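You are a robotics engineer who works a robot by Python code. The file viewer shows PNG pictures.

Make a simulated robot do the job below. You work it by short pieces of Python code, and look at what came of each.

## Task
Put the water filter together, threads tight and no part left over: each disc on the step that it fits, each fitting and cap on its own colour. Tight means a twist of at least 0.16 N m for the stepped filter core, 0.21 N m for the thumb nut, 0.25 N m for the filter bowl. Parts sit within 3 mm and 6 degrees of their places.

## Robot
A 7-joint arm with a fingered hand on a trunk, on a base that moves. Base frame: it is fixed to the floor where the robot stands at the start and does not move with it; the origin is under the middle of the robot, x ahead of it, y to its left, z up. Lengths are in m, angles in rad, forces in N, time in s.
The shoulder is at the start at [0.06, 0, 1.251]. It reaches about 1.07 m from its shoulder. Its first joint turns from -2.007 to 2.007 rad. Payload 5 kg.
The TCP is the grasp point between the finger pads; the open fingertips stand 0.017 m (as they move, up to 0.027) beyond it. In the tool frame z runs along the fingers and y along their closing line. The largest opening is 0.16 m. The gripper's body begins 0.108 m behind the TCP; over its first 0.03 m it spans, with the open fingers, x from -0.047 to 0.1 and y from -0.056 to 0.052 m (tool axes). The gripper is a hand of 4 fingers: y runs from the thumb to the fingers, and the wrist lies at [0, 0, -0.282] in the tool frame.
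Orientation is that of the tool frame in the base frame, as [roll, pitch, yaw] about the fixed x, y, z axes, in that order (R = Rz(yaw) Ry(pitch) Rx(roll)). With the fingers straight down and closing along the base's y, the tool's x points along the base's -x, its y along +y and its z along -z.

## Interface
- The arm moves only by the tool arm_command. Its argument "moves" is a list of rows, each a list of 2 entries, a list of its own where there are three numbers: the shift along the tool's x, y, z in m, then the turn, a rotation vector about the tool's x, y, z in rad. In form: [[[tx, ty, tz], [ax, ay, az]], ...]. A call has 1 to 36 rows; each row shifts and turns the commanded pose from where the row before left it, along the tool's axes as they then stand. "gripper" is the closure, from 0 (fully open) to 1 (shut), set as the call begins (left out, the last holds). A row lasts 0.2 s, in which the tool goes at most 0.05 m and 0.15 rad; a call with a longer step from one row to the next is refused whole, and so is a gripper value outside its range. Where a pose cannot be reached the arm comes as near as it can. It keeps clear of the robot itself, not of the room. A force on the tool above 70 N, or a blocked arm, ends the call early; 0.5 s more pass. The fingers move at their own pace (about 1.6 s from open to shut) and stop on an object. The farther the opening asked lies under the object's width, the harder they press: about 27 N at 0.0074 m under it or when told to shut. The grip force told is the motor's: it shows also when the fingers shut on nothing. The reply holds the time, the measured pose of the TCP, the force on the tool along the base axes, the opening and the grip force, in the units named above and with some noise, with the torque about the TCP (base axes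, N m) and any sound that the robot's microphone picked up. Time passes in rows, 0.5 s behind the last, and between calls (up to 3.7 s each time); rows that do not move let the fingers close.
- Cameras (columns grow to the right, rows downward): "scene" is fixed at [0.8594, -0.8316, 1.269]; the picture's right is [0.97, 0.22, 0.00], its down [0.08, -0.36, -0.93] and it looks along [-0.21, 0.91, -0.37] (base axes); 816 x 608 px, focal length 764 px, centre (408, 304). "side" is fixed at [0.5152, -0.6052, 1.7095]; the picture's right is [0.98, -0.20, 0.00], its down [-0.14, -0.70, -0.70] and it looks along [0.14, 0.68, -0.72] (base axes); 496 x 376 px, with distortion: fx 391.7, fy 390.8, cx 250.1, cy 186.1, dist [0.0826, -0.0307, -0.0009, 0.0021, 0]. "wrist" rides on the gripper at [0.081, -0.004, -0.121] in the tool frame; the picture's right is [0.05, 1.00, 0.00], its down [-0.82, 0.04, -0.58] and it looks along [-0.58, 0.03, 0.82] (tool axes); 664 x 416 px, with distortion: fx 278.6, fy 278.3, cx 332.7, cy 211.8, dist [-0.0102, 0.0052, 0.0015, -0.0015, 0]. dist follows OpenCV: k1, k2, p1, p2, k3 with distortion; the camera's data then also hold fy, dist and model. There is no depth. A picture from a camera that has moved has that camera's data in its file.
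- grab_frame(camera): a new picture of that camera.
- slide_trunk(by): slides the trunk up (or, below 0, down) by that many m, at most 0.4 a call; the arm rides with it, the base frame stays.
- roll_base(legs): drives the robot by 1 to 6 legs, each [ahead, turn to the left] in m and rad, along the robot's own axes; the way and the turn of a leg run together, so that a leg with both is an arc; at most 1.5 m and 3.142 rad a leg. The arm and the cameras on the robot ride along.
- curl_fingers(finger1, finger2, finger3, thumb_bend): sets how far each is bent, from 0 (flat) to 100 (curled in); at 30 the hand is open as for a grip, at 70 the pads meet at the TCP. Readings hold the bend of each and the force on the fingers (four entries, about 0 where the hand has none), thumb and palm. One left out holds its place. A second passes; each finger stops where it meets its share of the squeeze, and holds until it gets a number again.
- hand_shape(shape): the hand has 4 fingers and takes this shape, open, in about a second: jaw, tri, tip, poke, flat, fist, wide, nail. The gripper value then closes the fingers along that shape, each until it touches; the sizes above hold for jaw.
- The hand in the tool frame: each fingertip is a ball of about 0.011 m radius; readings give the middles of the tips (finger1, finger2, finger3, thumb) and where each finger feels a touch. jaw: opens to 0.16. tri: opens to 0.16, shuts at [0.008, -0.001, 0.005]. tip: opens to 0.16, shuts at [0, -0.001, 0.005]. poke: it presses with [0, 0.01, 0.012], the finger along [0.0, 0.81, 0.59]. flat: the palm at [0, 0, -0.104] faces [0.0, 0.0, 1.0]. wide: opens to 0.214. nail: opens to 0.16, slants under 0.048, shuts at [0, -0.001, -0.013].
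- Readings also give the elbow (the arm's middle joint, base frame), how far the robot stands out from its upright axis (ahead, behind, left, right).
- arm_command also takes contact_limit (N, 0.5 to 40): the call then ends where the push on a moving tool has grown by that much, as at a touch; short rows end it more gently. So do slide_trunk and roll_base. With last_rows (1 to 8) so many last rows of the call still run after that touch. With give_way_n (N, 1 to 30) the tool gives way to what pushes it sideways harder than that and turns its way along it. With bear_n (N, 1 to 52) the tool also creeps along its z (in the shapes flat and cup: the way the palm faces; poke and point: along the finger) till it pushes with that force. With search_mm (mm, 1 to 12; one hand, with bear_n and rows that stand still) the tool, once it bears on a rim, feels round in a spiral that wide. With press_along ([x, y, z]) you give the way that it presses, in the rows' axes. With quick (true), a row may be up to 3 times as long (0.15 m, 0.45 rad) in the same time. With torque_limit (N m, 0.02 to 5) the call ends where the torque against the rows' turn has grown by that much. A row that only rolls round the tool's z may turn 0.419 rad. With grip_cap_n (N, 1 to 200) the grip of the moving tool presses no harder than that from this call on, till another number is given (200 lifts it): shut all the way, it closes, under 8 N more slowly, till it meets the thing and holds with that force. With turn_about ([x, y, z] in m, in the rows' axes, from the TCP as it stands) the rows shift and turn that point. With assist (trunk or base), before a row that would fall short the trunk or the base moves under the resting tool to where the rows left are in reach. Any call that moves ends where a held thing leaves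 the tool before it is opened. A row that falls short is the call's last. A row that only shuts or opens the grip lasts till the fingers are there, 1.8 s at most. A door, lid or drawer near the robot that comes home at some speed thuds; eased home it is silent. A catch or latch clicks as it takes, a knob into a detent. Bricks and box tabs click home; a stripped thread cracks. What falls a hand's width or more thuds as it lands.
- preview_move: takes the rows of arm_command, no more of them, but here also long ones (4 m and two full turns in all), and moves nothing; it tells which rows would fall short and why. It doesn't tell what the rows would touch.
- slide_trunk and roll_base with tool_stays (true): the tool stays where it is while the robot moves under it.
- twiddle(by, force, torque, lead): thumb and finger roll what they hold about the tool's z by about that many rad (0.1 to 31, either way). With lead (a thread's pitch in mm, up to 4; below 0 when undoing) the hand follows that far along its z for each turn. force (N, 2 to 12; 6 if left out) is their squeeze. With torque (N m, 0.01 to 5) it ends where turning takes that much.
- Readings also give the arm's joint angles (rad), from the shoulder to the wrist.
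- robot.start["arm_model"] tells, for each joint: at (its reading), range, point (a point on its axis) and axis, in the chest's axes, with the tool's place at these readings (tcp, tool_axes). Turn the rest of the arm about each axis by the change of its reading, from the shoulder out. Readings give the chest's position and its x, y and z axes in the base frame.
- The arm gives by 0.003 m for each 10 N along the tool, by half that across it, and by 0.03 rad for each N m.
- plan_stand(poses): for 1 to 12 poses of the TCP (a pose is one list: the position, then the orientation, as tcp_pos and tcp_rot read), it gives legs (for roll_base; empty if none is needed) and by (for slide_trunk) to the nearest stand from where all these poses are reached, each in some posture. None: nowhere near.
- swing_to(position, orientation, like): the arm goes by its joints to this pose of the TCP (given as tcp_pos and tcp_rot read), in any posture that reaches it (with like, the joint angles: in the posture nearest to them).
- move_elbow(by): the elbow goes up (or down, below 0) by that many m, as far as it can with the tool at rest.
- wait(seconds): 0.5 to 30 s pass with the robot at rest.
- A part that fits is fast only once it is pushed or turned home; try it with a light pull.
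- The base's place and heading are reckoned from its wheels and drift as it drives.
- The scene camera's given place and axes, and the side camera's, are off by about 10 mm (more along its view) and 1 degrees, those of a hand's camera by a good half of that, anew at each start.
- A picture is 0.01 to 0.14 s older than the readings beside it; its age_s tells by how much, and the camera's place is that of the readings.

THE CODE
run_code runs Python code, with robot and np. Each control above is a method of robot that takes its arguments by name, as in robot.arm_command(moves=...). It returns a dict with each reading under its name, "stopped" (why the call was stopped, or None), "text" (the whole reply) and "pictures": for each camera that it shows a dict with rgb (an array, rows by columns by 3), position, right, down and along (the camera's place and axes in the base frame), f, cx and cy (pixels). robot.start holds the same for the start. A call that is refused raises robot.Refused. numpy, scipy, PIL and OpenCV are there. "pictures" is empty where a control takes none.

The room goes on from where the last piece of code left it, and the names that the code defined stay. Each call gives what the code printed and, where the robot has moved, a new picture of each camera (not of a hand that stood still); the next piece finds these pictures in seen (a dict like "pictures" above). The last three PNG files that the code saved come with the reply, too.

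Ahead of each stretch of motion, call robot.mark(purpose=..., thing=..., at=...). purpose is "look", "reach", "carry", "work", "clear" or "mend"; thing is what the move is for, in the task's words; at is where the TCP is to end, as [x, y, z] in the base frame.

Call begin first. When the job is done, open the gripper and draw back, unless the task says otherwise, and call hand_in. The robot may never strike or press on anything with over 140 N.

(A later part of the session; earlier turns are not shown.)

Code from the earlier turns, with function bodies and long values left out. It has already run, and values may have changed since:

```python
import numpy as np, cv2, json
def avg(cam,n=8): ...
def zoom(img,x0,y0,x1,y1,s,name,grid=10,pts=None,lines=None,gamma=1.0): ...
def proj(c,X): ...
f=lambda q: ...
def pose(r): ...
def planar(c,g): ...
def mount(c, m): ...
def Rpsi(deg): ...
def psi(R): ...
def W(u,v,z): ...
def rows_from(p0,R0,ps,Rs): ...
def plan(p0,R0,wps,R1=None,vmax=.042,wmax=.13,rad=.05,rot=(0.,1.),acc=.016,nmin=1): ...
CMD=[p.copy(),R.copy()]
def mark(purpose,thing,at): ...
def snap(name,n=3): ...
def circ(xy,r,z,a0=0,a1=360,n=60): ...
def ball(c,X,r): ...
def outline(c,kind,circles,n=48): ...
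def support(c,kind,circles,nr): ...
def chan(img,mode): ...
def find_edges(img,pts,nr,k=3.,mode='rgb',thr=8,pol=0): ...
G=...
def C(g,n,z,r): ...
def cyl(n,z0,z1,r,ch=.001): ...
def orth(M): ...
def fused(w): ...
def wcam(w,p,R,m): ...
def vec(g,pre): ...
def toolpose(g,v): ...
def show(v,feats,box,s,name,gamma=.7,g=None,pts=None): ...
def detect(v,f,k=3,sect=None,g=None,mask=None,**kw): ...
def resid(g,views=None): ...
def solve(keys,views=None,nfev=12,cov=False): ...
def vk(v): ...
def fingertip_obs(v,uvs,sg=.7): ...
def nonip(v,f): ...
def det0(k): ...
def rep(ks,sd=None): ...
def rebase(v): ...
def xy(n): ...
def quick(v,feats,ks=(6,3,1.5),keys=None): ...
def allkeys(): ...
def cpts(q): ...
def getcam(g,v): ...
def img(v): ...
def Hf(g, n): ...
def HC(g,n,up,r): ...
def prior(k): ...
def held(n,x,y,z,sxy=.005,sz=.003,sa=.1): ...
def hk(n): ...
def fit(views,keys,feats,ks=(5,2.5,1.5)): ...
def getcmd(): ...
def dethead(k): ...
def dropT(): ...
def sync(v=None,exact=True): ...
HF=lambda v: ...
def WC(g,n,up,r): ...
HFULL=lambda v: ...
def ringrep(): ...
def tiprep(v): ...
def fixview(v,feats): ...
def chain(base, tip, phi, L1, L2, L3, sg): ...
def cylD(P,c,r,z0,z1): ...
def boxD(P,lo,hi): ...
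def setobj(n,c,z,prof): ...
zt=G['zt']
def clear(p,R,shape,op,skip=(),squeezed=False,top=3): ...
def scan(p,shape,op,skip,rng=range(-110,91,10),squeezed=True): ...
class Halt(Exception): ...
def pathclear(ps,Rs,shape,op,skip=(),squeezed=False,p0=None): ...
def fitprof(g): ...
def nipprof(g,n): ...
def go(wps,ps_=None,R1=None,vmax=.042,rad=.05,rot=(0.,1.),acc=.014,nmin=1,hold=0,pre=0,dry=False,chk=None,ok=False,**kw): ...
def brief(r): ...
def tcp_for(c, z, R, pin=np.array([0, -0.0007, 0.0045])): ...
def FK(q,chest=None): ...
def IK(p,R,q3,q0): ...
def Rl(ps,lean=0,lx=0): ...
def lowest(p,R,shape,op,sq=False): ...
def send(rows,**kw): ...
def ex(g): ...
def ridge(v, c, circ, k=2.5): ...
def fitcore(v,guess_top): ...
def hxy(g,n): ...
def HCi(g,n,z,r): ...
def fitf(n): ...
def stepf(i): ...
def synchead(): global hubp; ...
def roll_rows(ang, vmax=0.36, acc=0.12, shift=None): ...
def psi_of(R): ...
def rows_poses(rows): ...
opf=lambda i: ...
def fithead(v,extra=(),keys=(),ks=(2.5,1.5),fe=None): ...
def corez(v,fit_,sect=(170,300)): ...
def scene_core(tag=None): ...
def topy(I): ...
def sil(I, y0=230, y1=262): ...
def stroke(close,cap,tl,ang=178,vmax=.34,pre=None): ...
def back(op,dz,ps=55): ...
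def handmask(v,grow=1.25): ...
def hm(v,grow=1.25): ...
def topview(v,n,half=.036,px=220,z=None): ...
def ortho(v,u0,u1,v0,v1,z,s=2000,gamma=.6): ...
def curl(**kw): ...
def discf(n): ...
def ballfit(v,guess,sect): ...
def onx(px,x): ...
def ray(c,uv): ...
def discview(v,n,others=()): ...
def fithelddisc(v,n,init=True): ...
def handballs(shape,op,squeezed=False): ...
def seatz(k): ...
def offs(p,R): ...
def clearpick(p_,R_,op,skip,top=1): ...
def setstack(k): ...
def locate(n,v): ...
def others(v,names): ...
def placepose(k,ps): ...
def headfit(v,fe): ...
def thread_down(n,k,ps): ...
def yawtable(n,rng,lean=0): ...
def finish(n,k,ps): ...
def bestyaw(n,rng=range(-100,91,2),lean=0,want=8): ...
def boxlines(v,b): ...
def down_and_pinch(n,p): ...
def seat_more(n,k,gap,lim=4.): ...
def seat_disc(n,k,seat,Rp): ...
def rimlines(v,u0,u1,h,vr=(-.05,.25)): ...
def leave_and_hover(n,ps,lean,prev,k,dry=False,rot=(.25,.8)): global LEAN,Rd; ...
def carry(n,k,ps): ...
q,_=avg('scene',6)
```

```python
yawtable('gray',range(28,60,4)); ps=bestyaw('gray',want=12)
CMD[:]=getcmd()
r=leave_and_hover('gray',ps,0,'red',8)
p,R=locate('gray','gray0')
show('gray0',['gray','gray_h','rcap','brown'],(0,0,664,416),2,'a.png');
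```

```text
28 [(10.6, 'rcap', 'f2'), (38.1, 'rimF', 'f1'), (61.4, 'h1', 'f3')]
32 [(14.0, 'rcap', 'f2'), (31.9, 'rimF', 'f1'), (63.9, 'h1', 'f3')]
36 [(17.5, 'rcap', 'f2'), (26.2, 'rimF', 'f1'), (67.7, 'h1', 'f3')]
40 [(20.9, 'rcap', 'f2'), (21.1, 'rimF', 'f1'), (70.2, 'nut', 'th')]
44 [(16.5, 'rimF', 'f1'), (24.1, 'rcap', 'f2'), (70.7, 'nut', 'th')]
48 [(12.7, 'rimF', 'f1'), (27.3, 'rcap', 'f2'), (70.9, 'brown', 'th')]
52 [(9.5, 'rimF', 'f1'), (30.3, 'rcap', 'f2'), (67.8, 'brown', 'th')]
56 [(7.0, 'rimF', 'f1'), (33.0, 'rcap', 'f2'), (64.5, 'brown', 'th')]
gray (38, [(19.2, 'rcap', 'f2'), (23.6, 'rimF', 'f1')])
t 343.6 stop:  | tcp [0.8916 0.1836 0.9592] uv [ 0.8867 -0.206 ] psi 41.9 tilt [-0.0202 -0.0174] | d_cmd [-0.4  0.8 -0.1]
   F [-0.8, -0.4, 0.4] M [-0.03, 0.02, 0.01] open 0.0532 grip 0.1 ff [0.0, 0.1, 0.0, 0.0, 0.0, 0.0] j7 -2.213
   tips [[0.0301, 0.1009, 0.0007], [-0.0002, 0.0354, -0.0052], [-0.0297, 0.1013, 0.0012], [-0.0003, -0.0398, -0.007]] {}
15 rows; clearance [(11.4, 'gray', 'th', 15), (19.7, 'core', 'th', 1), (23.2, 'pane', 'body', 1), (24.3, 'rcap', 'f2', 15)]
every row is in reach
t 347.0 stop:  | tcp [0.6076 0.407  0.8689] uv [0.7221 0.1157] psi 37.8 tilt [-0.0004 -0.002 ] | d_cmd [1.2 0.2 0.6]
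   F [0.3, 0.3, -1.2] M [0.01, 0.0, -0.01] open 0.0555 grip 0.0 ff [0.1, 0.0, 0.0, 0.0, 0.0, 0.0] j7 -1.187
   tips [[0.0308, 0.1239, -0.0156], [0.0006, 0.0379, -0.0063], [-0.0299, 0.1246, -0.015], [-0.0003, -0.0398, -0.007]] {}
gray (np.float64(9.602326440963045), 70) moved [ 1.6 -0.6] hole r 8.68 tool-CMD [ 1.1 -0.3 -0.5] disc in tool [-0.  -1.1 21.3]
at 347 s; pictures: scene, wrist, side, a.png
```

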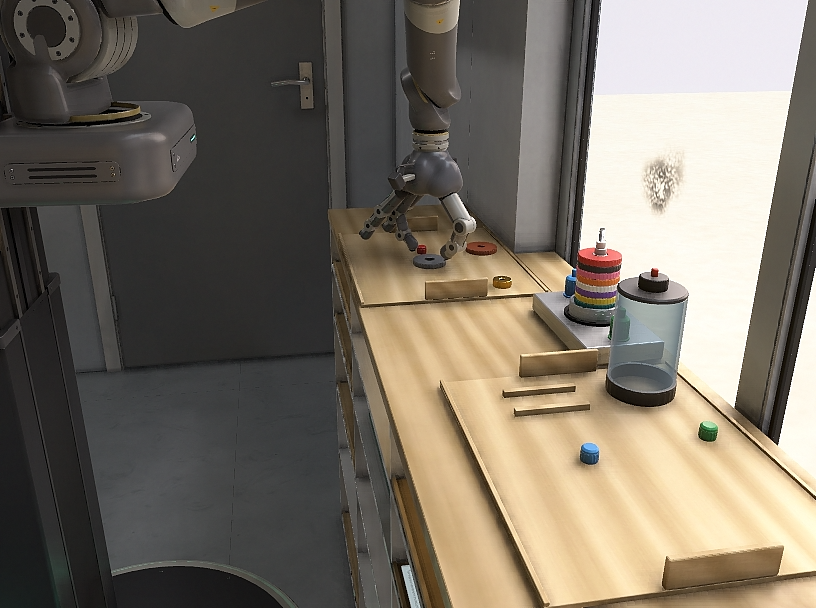

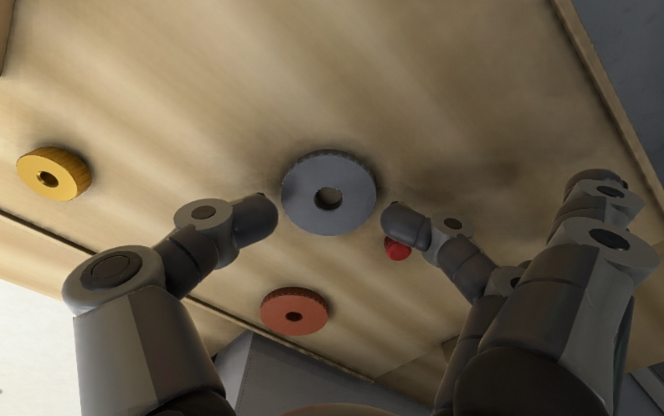

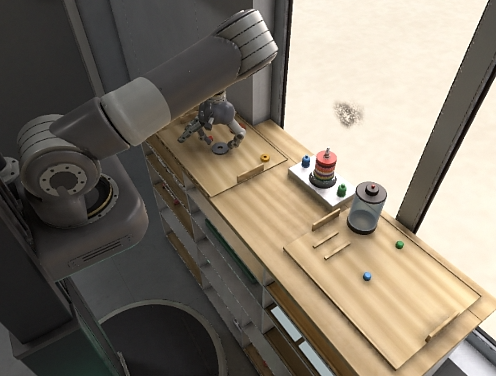

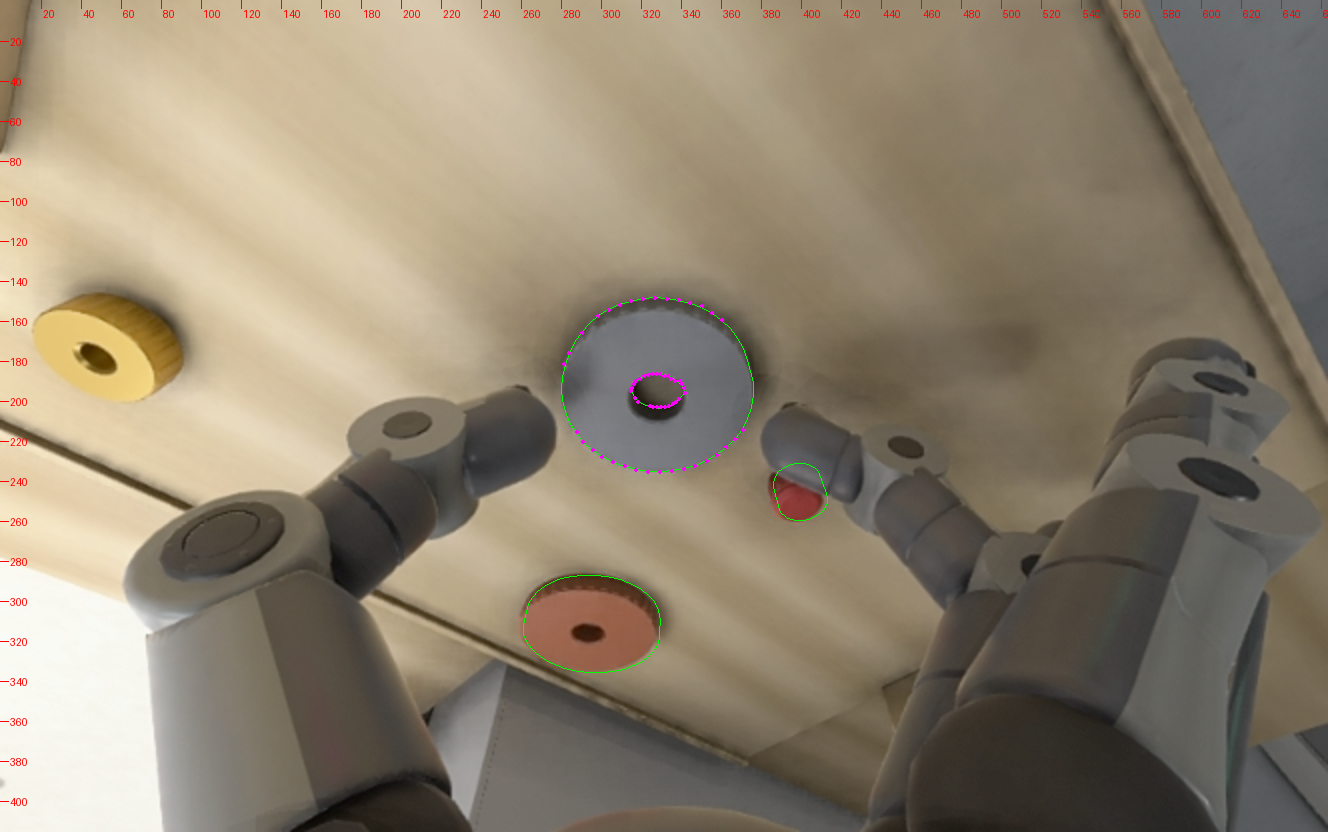

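```python
gap=finish('gray',8,38)
q,_=avg('scene',6); zoom(q['rgb'],540,210,670,340,7,'b.png');
```

```text
t 349.0 stop: stopped in row 6: the force on the tool changed by as much as was asked; the commanded pos | tcp [0.6088 0.4064 0.8519] uv [0.7229 0.1147] psi 37.9 tilt [0.0023 0.001 ] | d_cmd [0.9 0.2 2.1]
   F [-0.7, 0.3, 2.1] M [-0.02, -0.07, 0.0] open 0.0554 grip 0.0 ff [0.1, 0.1, 0.0, 0.0, 1.7, 0.0] j7 -1.169
   tips [[0.0308, 0.1239, -0.0156], [0.0006, 0.0379, -0.0063], [-0.0299, 0.1246, -0.015], [-0.0003, -0.0398, -0.007]] {'touch': [None, None, None, [0.0021, -0.0369, 0.0074]]}
(np.float64(6.364601149244087), 53) tool-CMD [-1.2 -0.2  0.1] disc in tool [-0.1 -0.9  5.6]
t 350.6 stop:  | tcp [0.6074 0.4068 0.8507] uv [0.7218 0.1156] psi 38.0 tilt [-0.0041  0.0021] | d_cmd [0.1 0.3 1.5]
   F [-0.6, 0.2, 4.0] M [0.03, 0.16, 0.0] open 0.052 grip 5.0 ff [0.7, 4.2, 0.2, 0.1, 2.6, 0.1] j7 -1.173
   tips [[0.0297, 0.1112, -0.0044], [0.0, 0.0338, -0.0083], [-0.0291, 0.1107, -0.0049], [-0.0002, -0.0376, -0.0101]] {'mean force': [-0.55, 0.1, 3.81], 'touch': [[0.0301, 0.1105, 0.0053], [-0.0011, 0.0263, -0.0049], None, [0.0009, -0.0287, -0.0036]]}
17 rows [(22.5, 'core', 'th', 12), (26.9, 'rcap', 'f3', 1), (27.4, 'pane', 'body', 14), (50.5, 'stack', 'th', 14)] every row is in reach
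t 354.5 stop:  | tcp [0.8918 0.1808 1.0092] uv [ 0.8857 -0.2086] psi 38.1 tilt [-0.0112  0.0035] | d_cmd [-0.2 -1.1  1.9]
   F [-0.1, -0.5, -0.3] M [0.03, 0.01, 0.06] open 0.05 grip 9.5 ff [0.0, 5.4, 0.0, 0.1, 5.4, 0.1] j7 -2.183
   tips [[0.0299, 0.0951, 0.0039], [-0.0002, 0.033, -0.0101], [-0.03, 0.0952, 0.0039], [0.0001, -0.0367, -0.012]] {'touch': [None, [-0.0045, 0.0271, 0.0012], None, [0.0051, -0.0296, 0.0002]]}
held (np.float64(11.066428059572553), 73) {'x': (np.float64(0.75), np.float64(0.19)), 'y': (np.float64(-0.94), np.float64(0.09)), 'z': (np.float64(5.94), np.float64(0.27)), 'a': (np.float64(19.21), np.float64(9.26)), 'b': (np.float64(36.4), np.float64(6.29))}
gray3 (np.float64(13.62190113527205), 109) head moved [np.float64(-0.17), np.float64(0.01), np.float64(-1.16)] tool-CMD [-0.4 -1.2 -0.2]
hub uv 0.8865666185215797 -0.20810918178333063 ang -0.00827158783966099 core_z 0.0
   disc-hub xy [-0.43 -2.01] bottom above plate 133.2 tilt [-11. -37.]
4 rows; clearance [(19.7, 'stack', 'th', 4), (20.6, 'core', 'th', 4), (28.9, 'pane', 'body', 1), (63.1, 'bfit', 'f3', 4)]
every row is in reach
t 355.5 stop:  | tcp [0.8923 0.1823 0.9754] uv [ 0.8868 -0.2074] psi 38.1 tilt [-0.0012  0.0231] | d_cmd [ 0.4 -0.2 -0.8]
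   F [1.0, 0.2, 0.0] M [0.01, 0.01, 0.01] open 0.05 grip 9.0 ff [0.1, 5.5, 0.1, 0.0, 5.4, 0.0] j7 -2.136
   tips [[0.0299, 0.0951, 0.0039], [-0.0002, 0.033, -0.0101], [-0.03, 0.0952, 0.0039], [0.0001, -0.0367, -0.012]] {'touch': [None, [-0.0049, 0.0269, 0.0006], None, [0.0049, -0.0291, 0.0002]]}
gray4 (np.float64(7.539695586153628), 74) tool-CMD [-0.07  0.5  -1.44] hub in tool [ 1.03 -1.14 -0.03] {}
   disc-hub xy [-0.07  0.48] bottom above plate 100.9 tilt [ -2. -18.]
t 357.0 stop:  | tcp [0.8923 0.1825 0.9653] uv [ 0.8869 -0.2073] psi 38.1 tilt [0.0015 0.024 ] | d_cmd [ 0.4 -0.   2.9]
   F [1.2, 0.6, 3.8] M [0.02, 0.0, 0.01] open 0.0459 grip 9.4 ff [0.1, 6.8, 0.0, 0.1, 7.1, 0.0] j7 -2.124
   tips [[0.0299, 0.0951, 0.0039], [-0.0005, 0.0329, -0.0114], [-0.0299, 0.0939, 0.0047], [-0.0002, -0.0366, -0.0119]] {'touch': [None, [-0.0013, 0.0276, -0.0005], None, [0.0, -0.0284, -0.0001]]}
gray5 (np.float64(7.168165668781961), 72) tool-CMD [-0.45 -0.53  1.43] hub in tool [-0.06 -1.01 -0.01] {}
   disc-hub xy [-0.43 -0.54] bottom above plate 89.9 tilt [  1. -18.]
   gap to seat 0.1
at 357 s; pictures: scene, wrist, side, a.png, b.png
```

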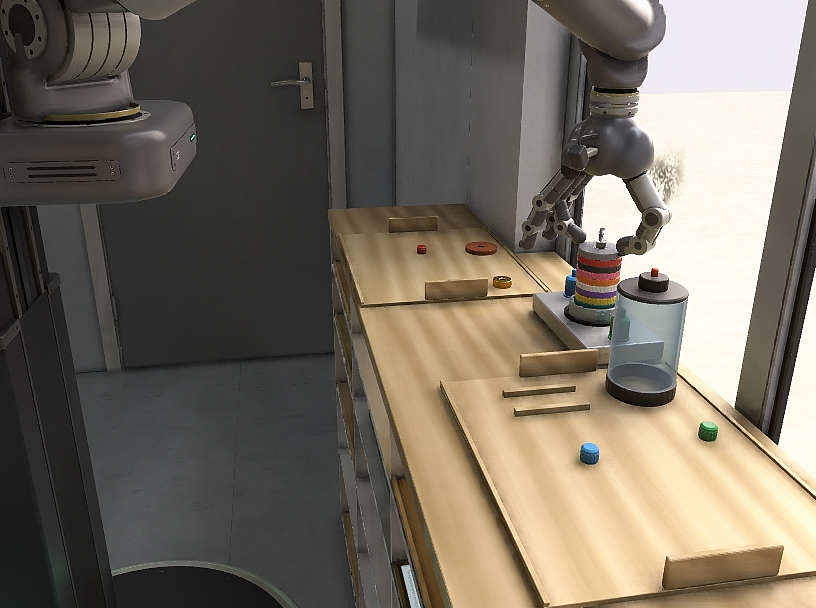

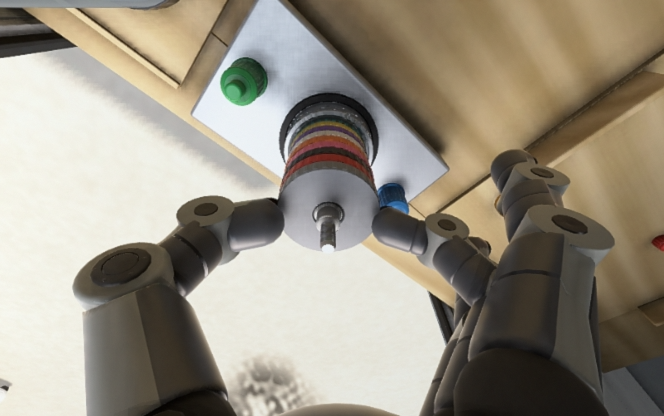

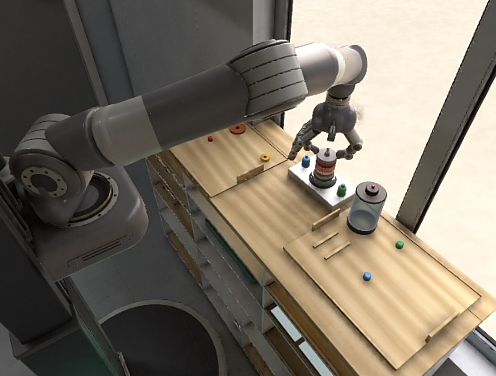

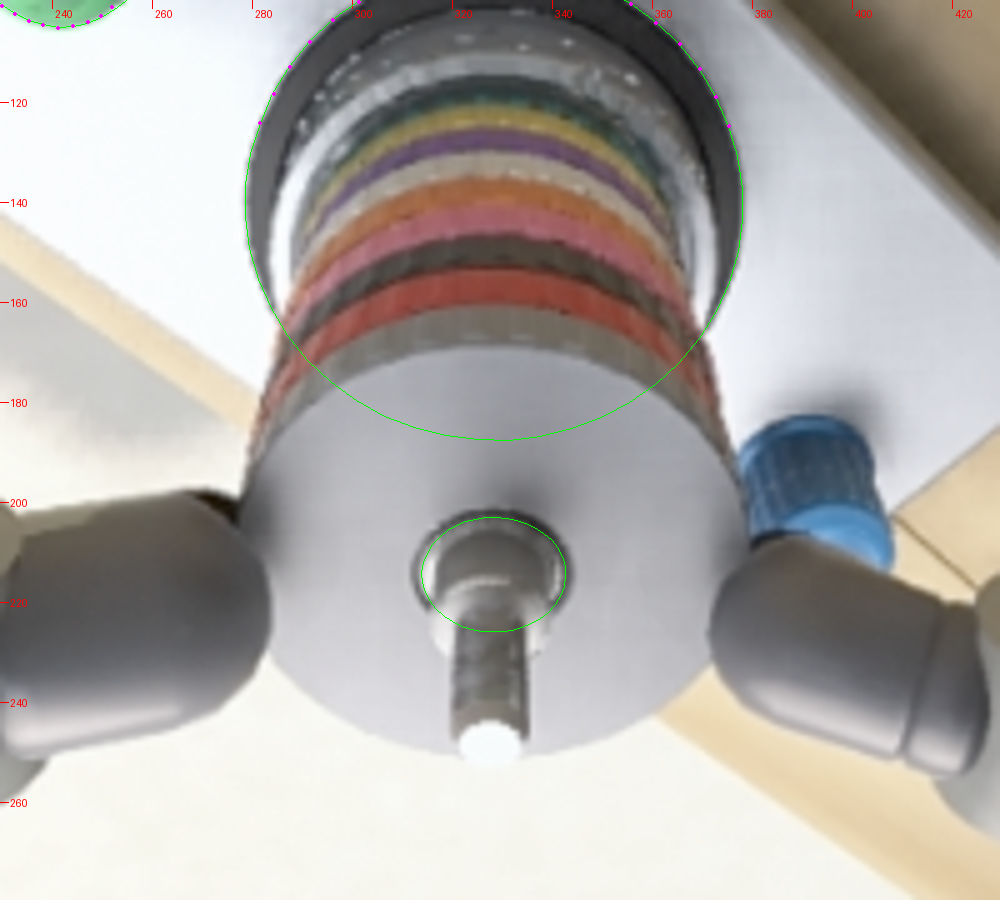

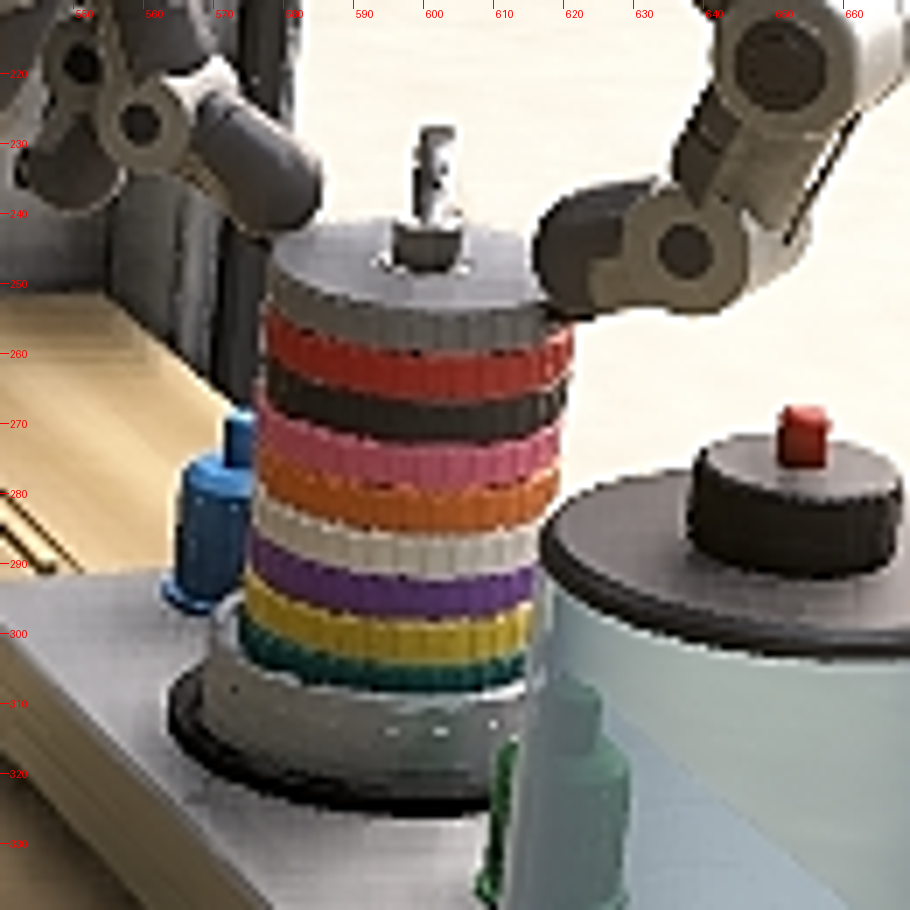

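```python
for lean in (0,5,8):
    print('lean',lean); yawtable('brown',range(0,45,5),lean)
```

```text
lean 0
0 [(-3.1, 'wall', 'box'), (8.9, 'h1', 'f1'), (8.9, 'rimB', 'f3')]
5 [(-3.1, 'wall', 'wrist'), (8.6, 'h1', 'f1'), (17.7, 'rimB', 'f3')]
10 [(-3.0, 'wall', 'wrist'), (12.6, 'h1', 'f1'), (23.0, 'rimB', 'th')]
15 [(-3.0, 'wall', 'wrist'), (17.5, 'h1', 'f1'), (19.6, 'rimB', 'th')]
20 [(-2.9, 'wall', 'wrist'), (16.1, 'rimB', 'th'), (19.1, 'h1', 'f3')]
25 [(-3.3, 'wall', 'body'), (11.1, 'h1', 'f3'), (13.0, 'rimB', 'th')]
30 [(-5.0, 'wall', 'body'), (7.9, 'h1', 'f3'), (10.1, 'rimB', 'th')]
35 [(-6.3, 'wall', 'body'), (7.5, 'rimB', 'th'), (10.9, 'h1', 'f3')]
40 [(-7.4, 'wall', 'body'), (5.3, 'rimB', 'th'), (15.4, 'h1', 'f3')]
lean 5
0 [(8.1, 'h1', 'f1'), (9.3, 'wall', 'box'), (11.9, 'rimB', 'f3')]
5 [(8.8, 'h1', 'f1'), (12.1, 'wall', 'box'), (20.4, 'rimB', 'f3')]
10 [(12.9, 'h1', 'f1'), (14.9, 'wall', 'body'), (24.1, 'rimB', 'th')]
15 [(12.2, 'wall', 'body'), (17.9, 'h1', 'f1'), (20.8, 'rimB', 'th')]
20 [(9.7, 'wall', 'body'), (17.5, 'rimB', 'th'), (17.9, 'h1', 'f3')]
25 [(7.4, 'wall', 'body'), (10.5, 'h1', 'f3'), (14.2, 'rimB', 'th')]
30 [(5.2, 'wall', 'body'), (8.4, 'h1', 'f3'), (11.2, 'rimB', 'th')]
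35 [(3.3, 'wall', 'body'), (8.5, 'rimB', 'th'), (11.8, 'h1', 'f3')]
40 [(1.7, 'wall', 'body'), (6.2, 'rimB', 'th'), (16.5, 'h1', 'f3')]
lean 8
0 [(7.8, 'h1', 'f1'), (13.8, 'rimB', 'f3'), (16.9, 'wall', 'box')]
5 [(8.8, 'h1', 'f1'), (19.6, 'wall', 'box'), (22.2, 'rimB', 'f3')]
10 [(13.0, 'h1', 'f1'), (22.0, 'wall', 'body'), (24.8, 'rimB', 'th')]
15 [(18.1, 'h1', 'f1'), (19.1, 'wall', 'body'), (21.5, 'rimB', 'th')]
20 [(16.4, 'wall', 'body'), (17.2, 'h1', 'f3'), (18.2, 'rimB', 'th')]
25 [(10.2, 'h1', 'f3'), (13.8, 'wall', 'body'), (15.0, 'rimB', 'th')]
30 [(8.8, 'h1', 'f3'), (11.4, 'wall', 'body'), (11.9, 'rimB', 'th')]
35 [(9.2, 'rimB', 'th'), (9.2, 'wall', 'body'), (12.5, 'h1', 'f3')]
40 [(6.8, 'rimB', 'th'), (7.1, 'wall', 'body'), (17.2, 'h1', 'f3')]
at 357 s; pictures: none, as the robot has not moved
```

```python
ztab=zt-.0065
def walllines(v):
    c=getcam(G,v); L=[]
    for a,b in(((.89,.14,ztab),(.89,.4,ztab)),((.89,.14,ztab),(.89,.14,ztab+.08)),((.89,.14,ztab),(.98,.14,ztab))):
        P=np.array([W(*(np.array(a)*(1-t)+np.array(b)*t)) for t in np.linspace(0,1,20)]); L.append(proj(c,P))
    return L
zoom(img('gray1'),150,250,480,416,4,'a.png',lines=walllines('gray1'),gamma=.6)
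zoom(img('black0'),0,150,330,416,4,'b.png',lines=walllines('black0'),gamma=.7)
zoom(img('red0'),0,120,330,416,4,'c.png',lines=walllines('red0'),gamma=.55)
CMD[:]=getcmd(); leave_and_hover('brown',15,8,'gray',9,dry=True)
```

```text
15 rows; clearance [(11.0, 'brown', 'th', 15), (18.1, 'h1', 'f1', 15), (19.1, 'wall', 'body', 15), (20.8, 'core', 'th', 1)]
every row is in reach
at 357 s; pictures: scene, wrist, side, a.png, b.png, c.png
```

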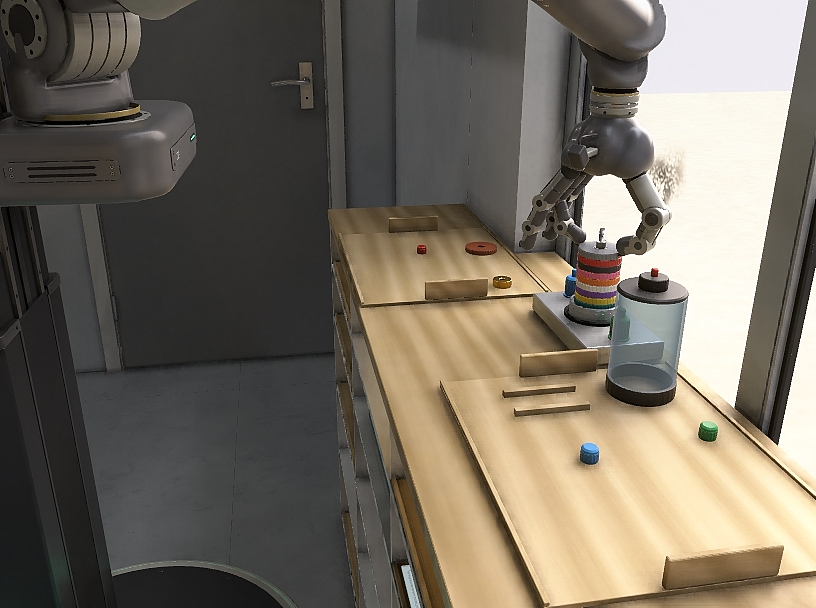

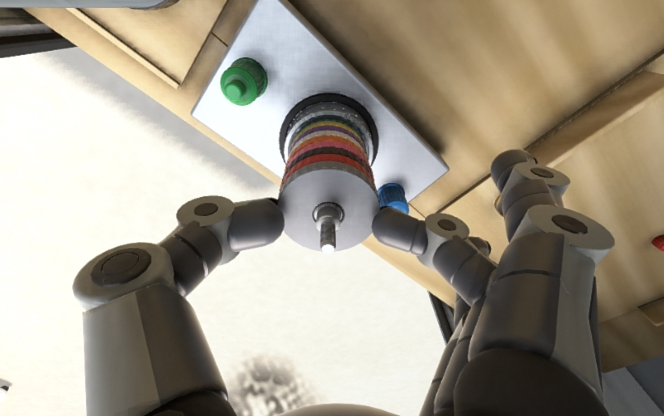

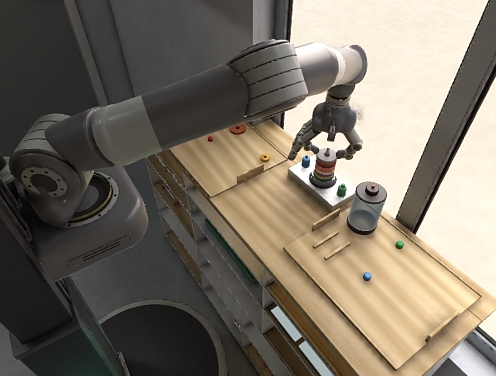

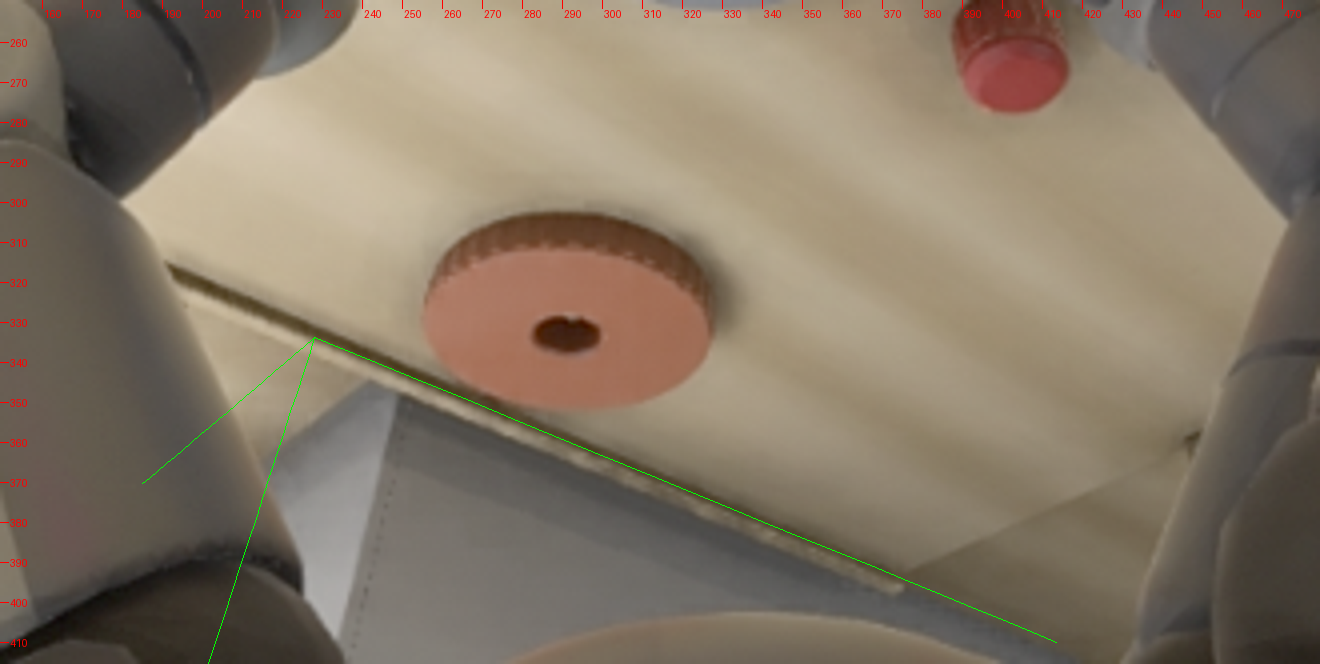

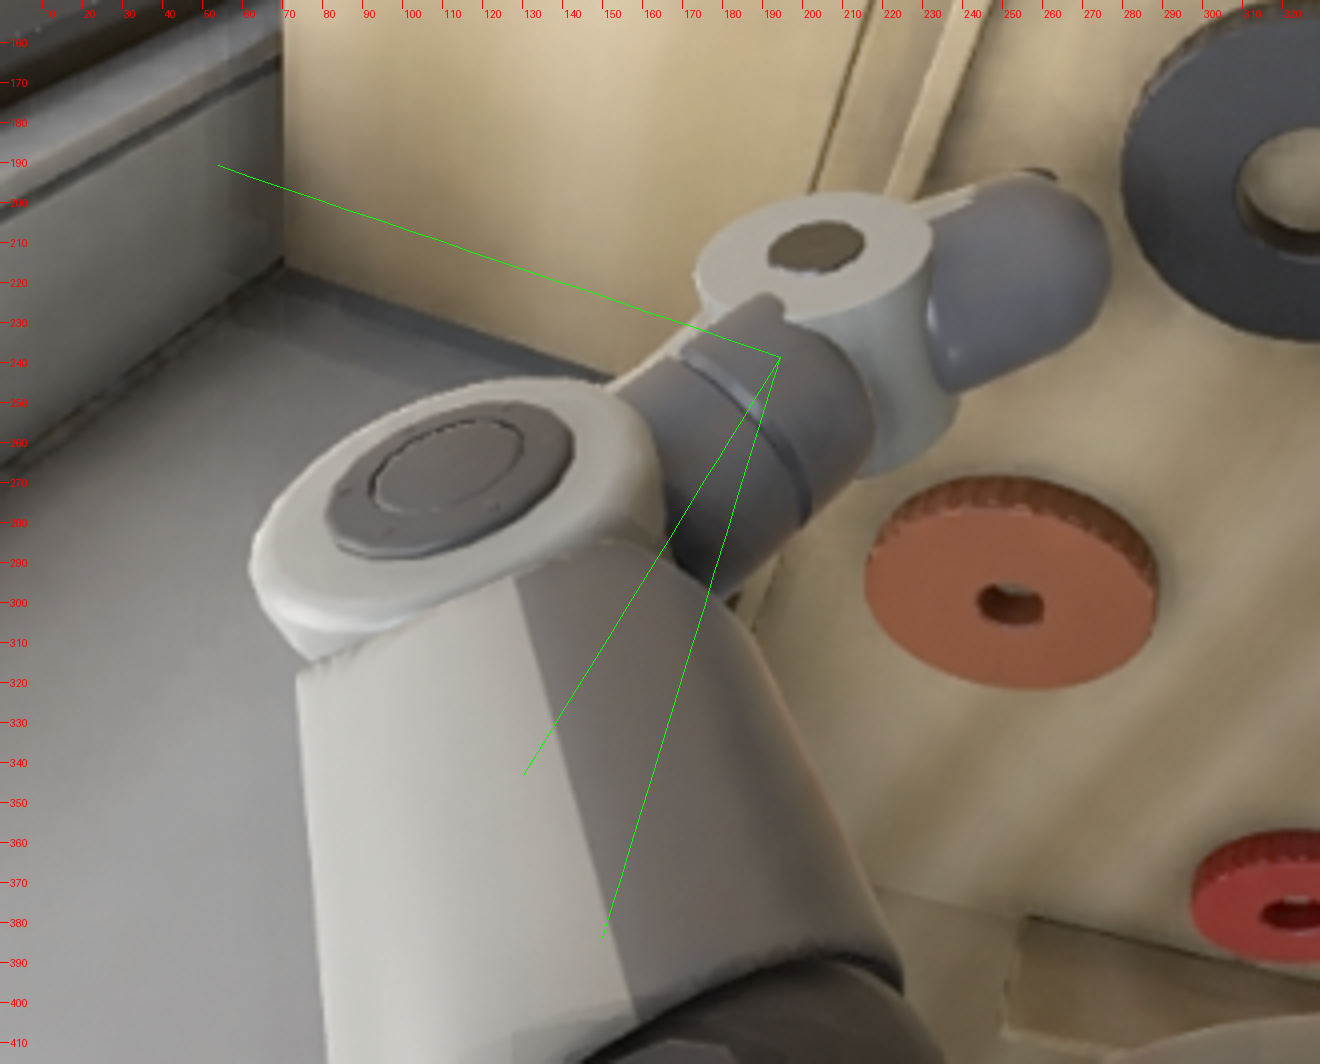

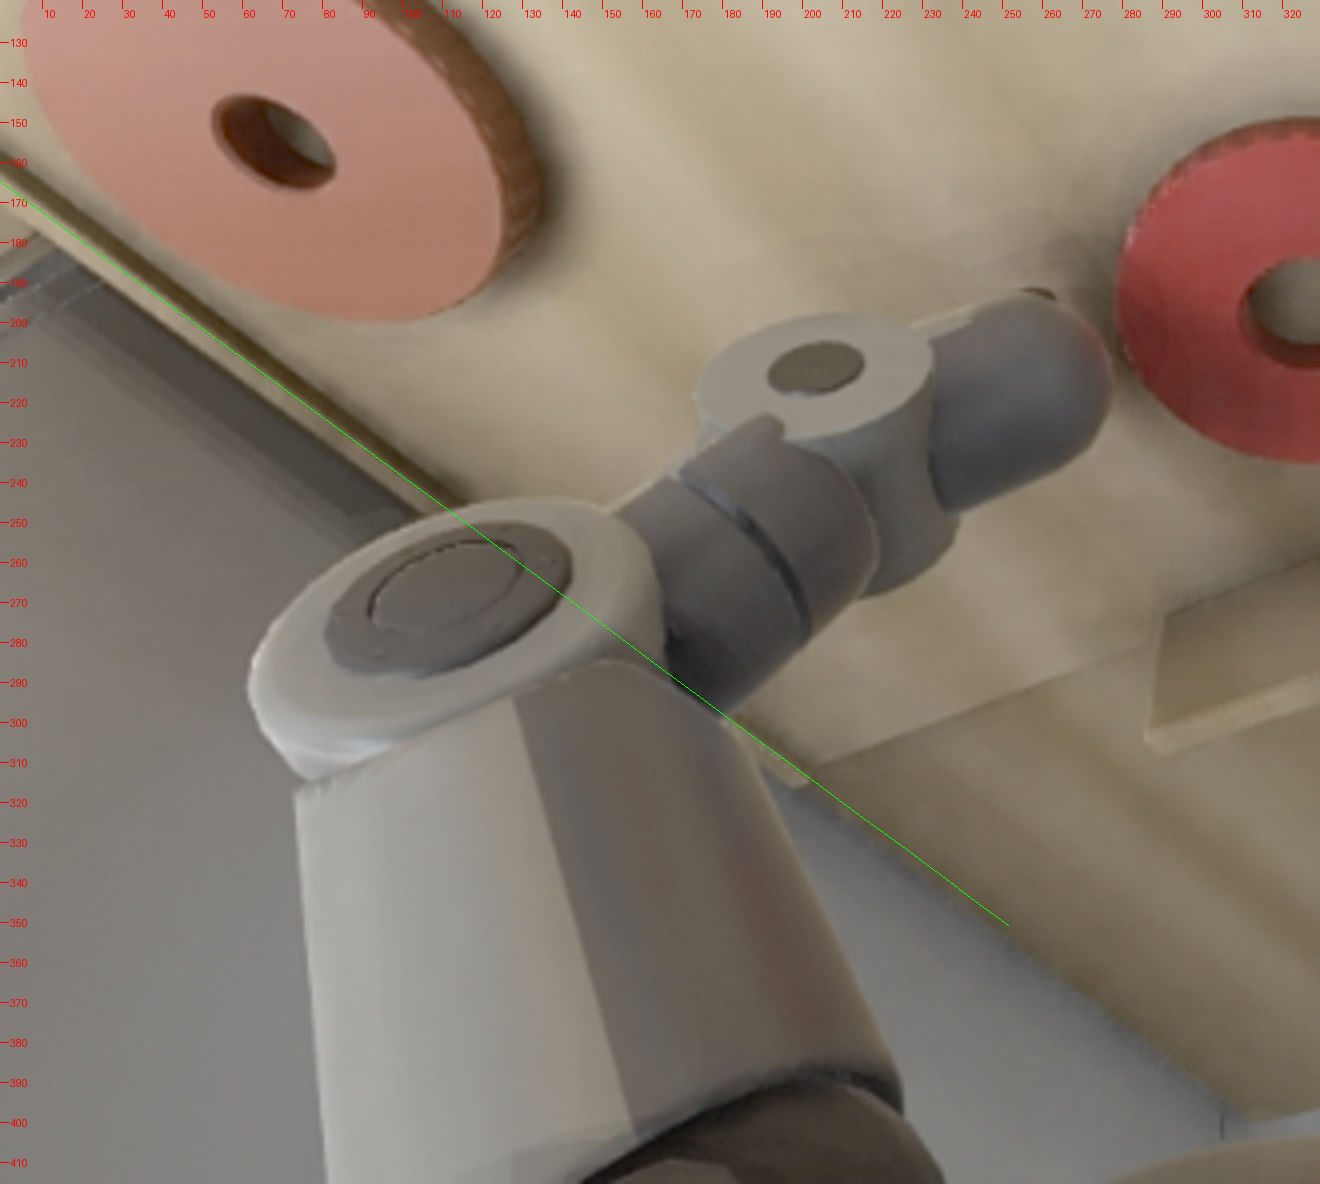

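```python
CMD[:]=getcmd()
r=leave_and_hover('brown',15,6,'gray',9)
p,R=locate('brown','brown0')
show('brown0',['brown','brown_h','rcap'],(0,0,664,416),2,'a.png');
```

```text
t 357.9 stop:  | tcp [0.8923 0.1817 0.9683] uv [ 0.8865 -0.208 ] psi 38.1 tilt [-0.0003  0.0249] | d_cmd [ 0.4 -0.3  0.8]
   F [-0.3, -0.2, 0.0] M [0.0, 0.0, 0.04] open 0.0526 grip 0.0 ff [0.0, 0.1, 0.0, 0.0, 0.0, 0.0] j7 -2.129
   tips [[0.0299, 0.1061, -0.0004], [-0.0002, 0.04, -0.0066], [-0.0297, 0.1047, -0.0007], [0.0005, -0.0398, -0.008]] {}
15 rows; clearance [(11.1, 'brown', 'th', 15), (14.5, 'wall', 'body', 15), (18.0, 'h1', 'f1', 15), (21.6, 'core', 'th', 1)]
every row is in reach
t 361.4 stop:  | tcp [0.683  0.5029 0.8669] uv [0.8307 0.1713] psi 14.8 tilt [0.0801 0.0629] | d_cmd [ 0.2  0.1 -1.3]
   F [0.2, 0.3, 0.5] M [-0.01, -0.02, -0.01] open 0.0562 grip 0.1 ff [0.0, 0.1, 0.0, 0.1, 0.1, 0.0] j7 -0.953
   tips [[0.03, 0.1253, -0.0151], [-0.0002, 0.04, -0.0066], [-0.0299, 0.1247, -0.0147], [-0.0005, -0.0415, -0.0081]] {}
brown (np.float64(7.800461548234725), 68) moved [0.4 0.2] hole r 7.1 tool-CMD [-0.5 -0.2 -1.4] disc in tool [ 0.5 -0.9 20.4]
at 361 s; pictures: scene, wrist, side, a.png
```

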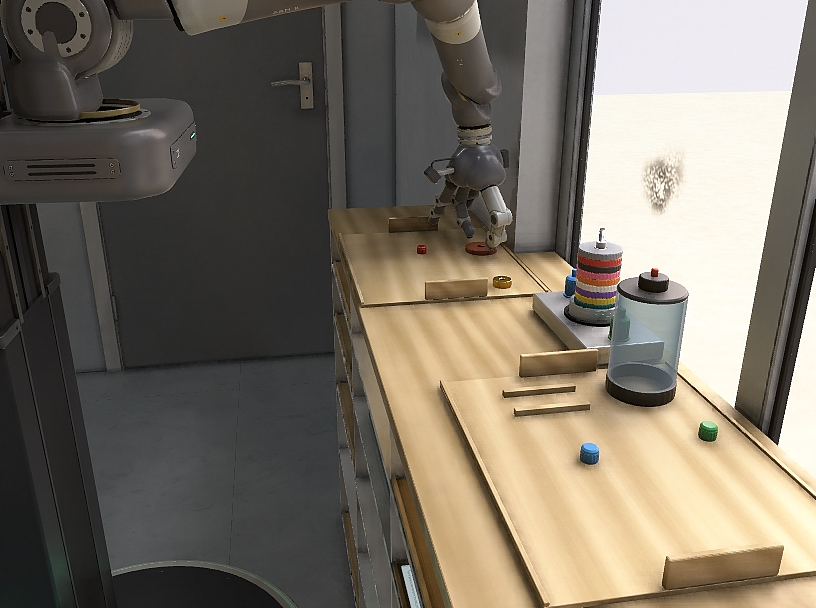

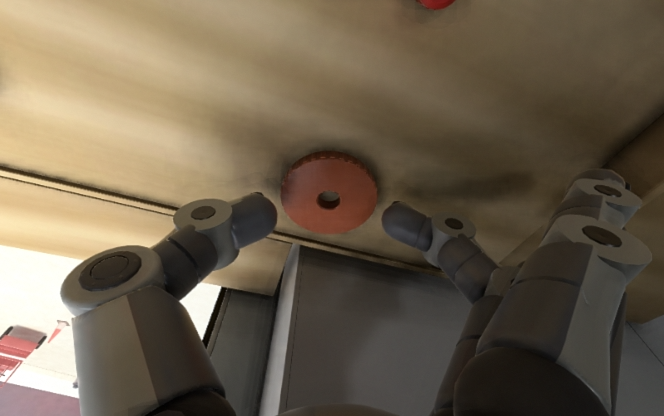

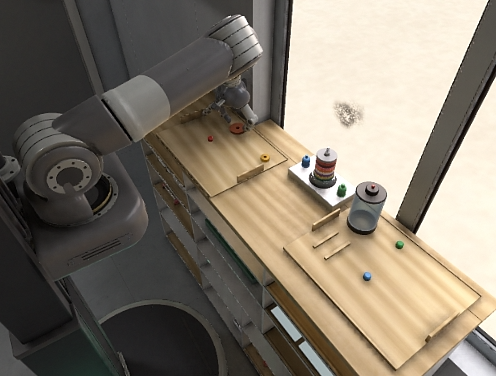

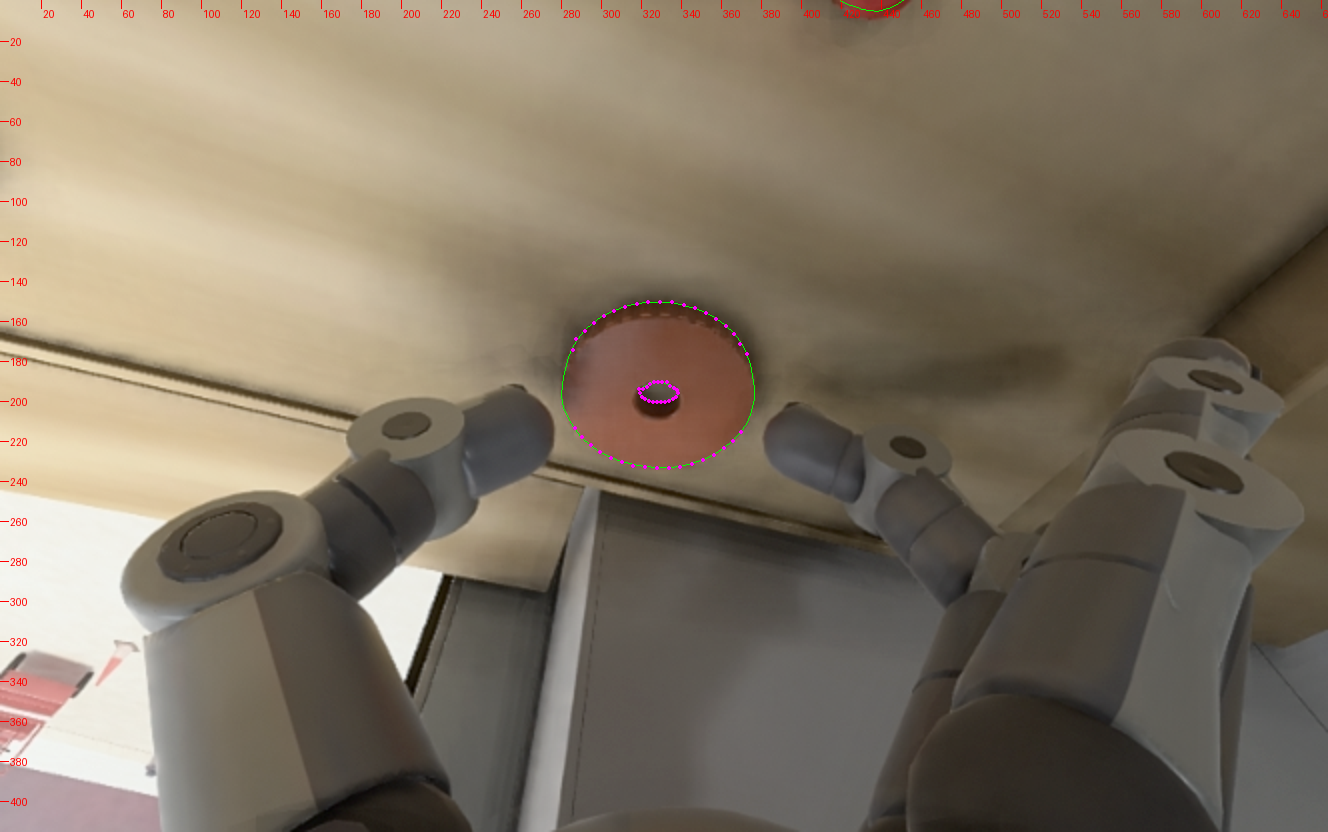

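```python
d=down_and_pinch('brown',p); carry('brown',9,34)
snap('brown3'); im=fithelddisc('brown3','brown',False); im.save('a.png')
```

```text
t 363.4 stop: stopped in row 6: the force on the tool changed by as much as was asked; the commanded pos | tcp [0.6839 0.5052 0.8535] uv [0.8325 0.173 ] psi 14.9 tilt [0.0802 0.0643] | d_cmd [0.7 2.2 3.8]
   F [0.0, 0.0, 2.5] M [-0.04, -0.06, 0.03] open 0.0558 grip 0.0 ff [0.1, 0.1, 0.0, 0.0, 2.1, 0.0] j7 -0.946
   tips [[0.03, 0.1253, -0.0151], [-0.0002, 0.04, -0.0066], [-0.0299, 0.1247, -0.0147], [-0.0005, -0.0415, -0.0081]] {'touch': [None, None, None, [0.0088, -0.0385, 0.0069]]}
(np.float64(9.970169626694824), 48) tool-CMD [-0.7 -1.8 -0.5] disc in tool [ 0.4 -1.   6.5]
t 365.0 stop:  | tcp [0.6846 0.5038 0.853 ] uv [0.8325 0.1715] psi 15.0 tilt [0.0756 0.07  ] | d_cmd [0.9 0.9 3.1]
   F [-0.4, 0.5, 6.6] M [0.14, 0.1, 0.02] open 0.0517 grip 5.3 ff [0.7, 4.9, 0.1, 0.0, 3.4, 0.0] j7 -0.948
   tips [[0.0306, 0.1135, -0.0047], [0.0003, 0.034, -0.0087], [-0.0294, 0.1093, -0.0022], [-0.0003, -0.0381, -0.0093]] {'mean force': [-0.47, -0.18, 5.5], 'touch': [[0.0317, 0.1127, 0.004], [-0.0012, 0.0282, -0.0026], None, [0.0003, -0.0301, -0.0021]]}
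18 rows [(15.3, 'wall', 'body', 1), (18.3, 'h1', 'f1', 1), (22.8, 'core', 'th', 13), (40.1, 'pane', 'th', 15)] every row is in reach
t 369.1 stop:  | tcp [0.8921 0.1826 1.0082] uv [ 0.8867 -0.2071] psi 33.9 tilt [0.0449 0.0919] | d_cmd [ 0.6  1.3 -0.1]
   F [0.6, -0.3, 0.0] M [-0.03, 0.01, -0.01] open 0.0508 grip 8.8 ff [0.0, 5.9, 0.2, 0.1, 5.9, 0.0] j7 -2.037
   tips [[0.0299, 0.0942, 0.0048], [0.0006, 0.0326, -0.0098], [-0.0304, 0.0947, 0.0046], [-0.0002, -0.0372, -0.0113]] {'touch': [None, [-0.0024, 0.0284, 0.0004], None, [-0.0001, -0.0299, 0.0012]]}
held (np.float64(22.863353332289165), 64) {'x': (np.float64(-0.51), np.float64(0.21)), 'y': (np.float64(-1.08), np.float64(0.11)), 'z': (np.float64(7.01), np.float64(0.28)), 'a': (np.float64(1.29), np.float64(9.38)), 'b': (np.float64(85.12), np.float64(6.86))}
at 369 s; pictures: scene, wrist, side, a.png
```

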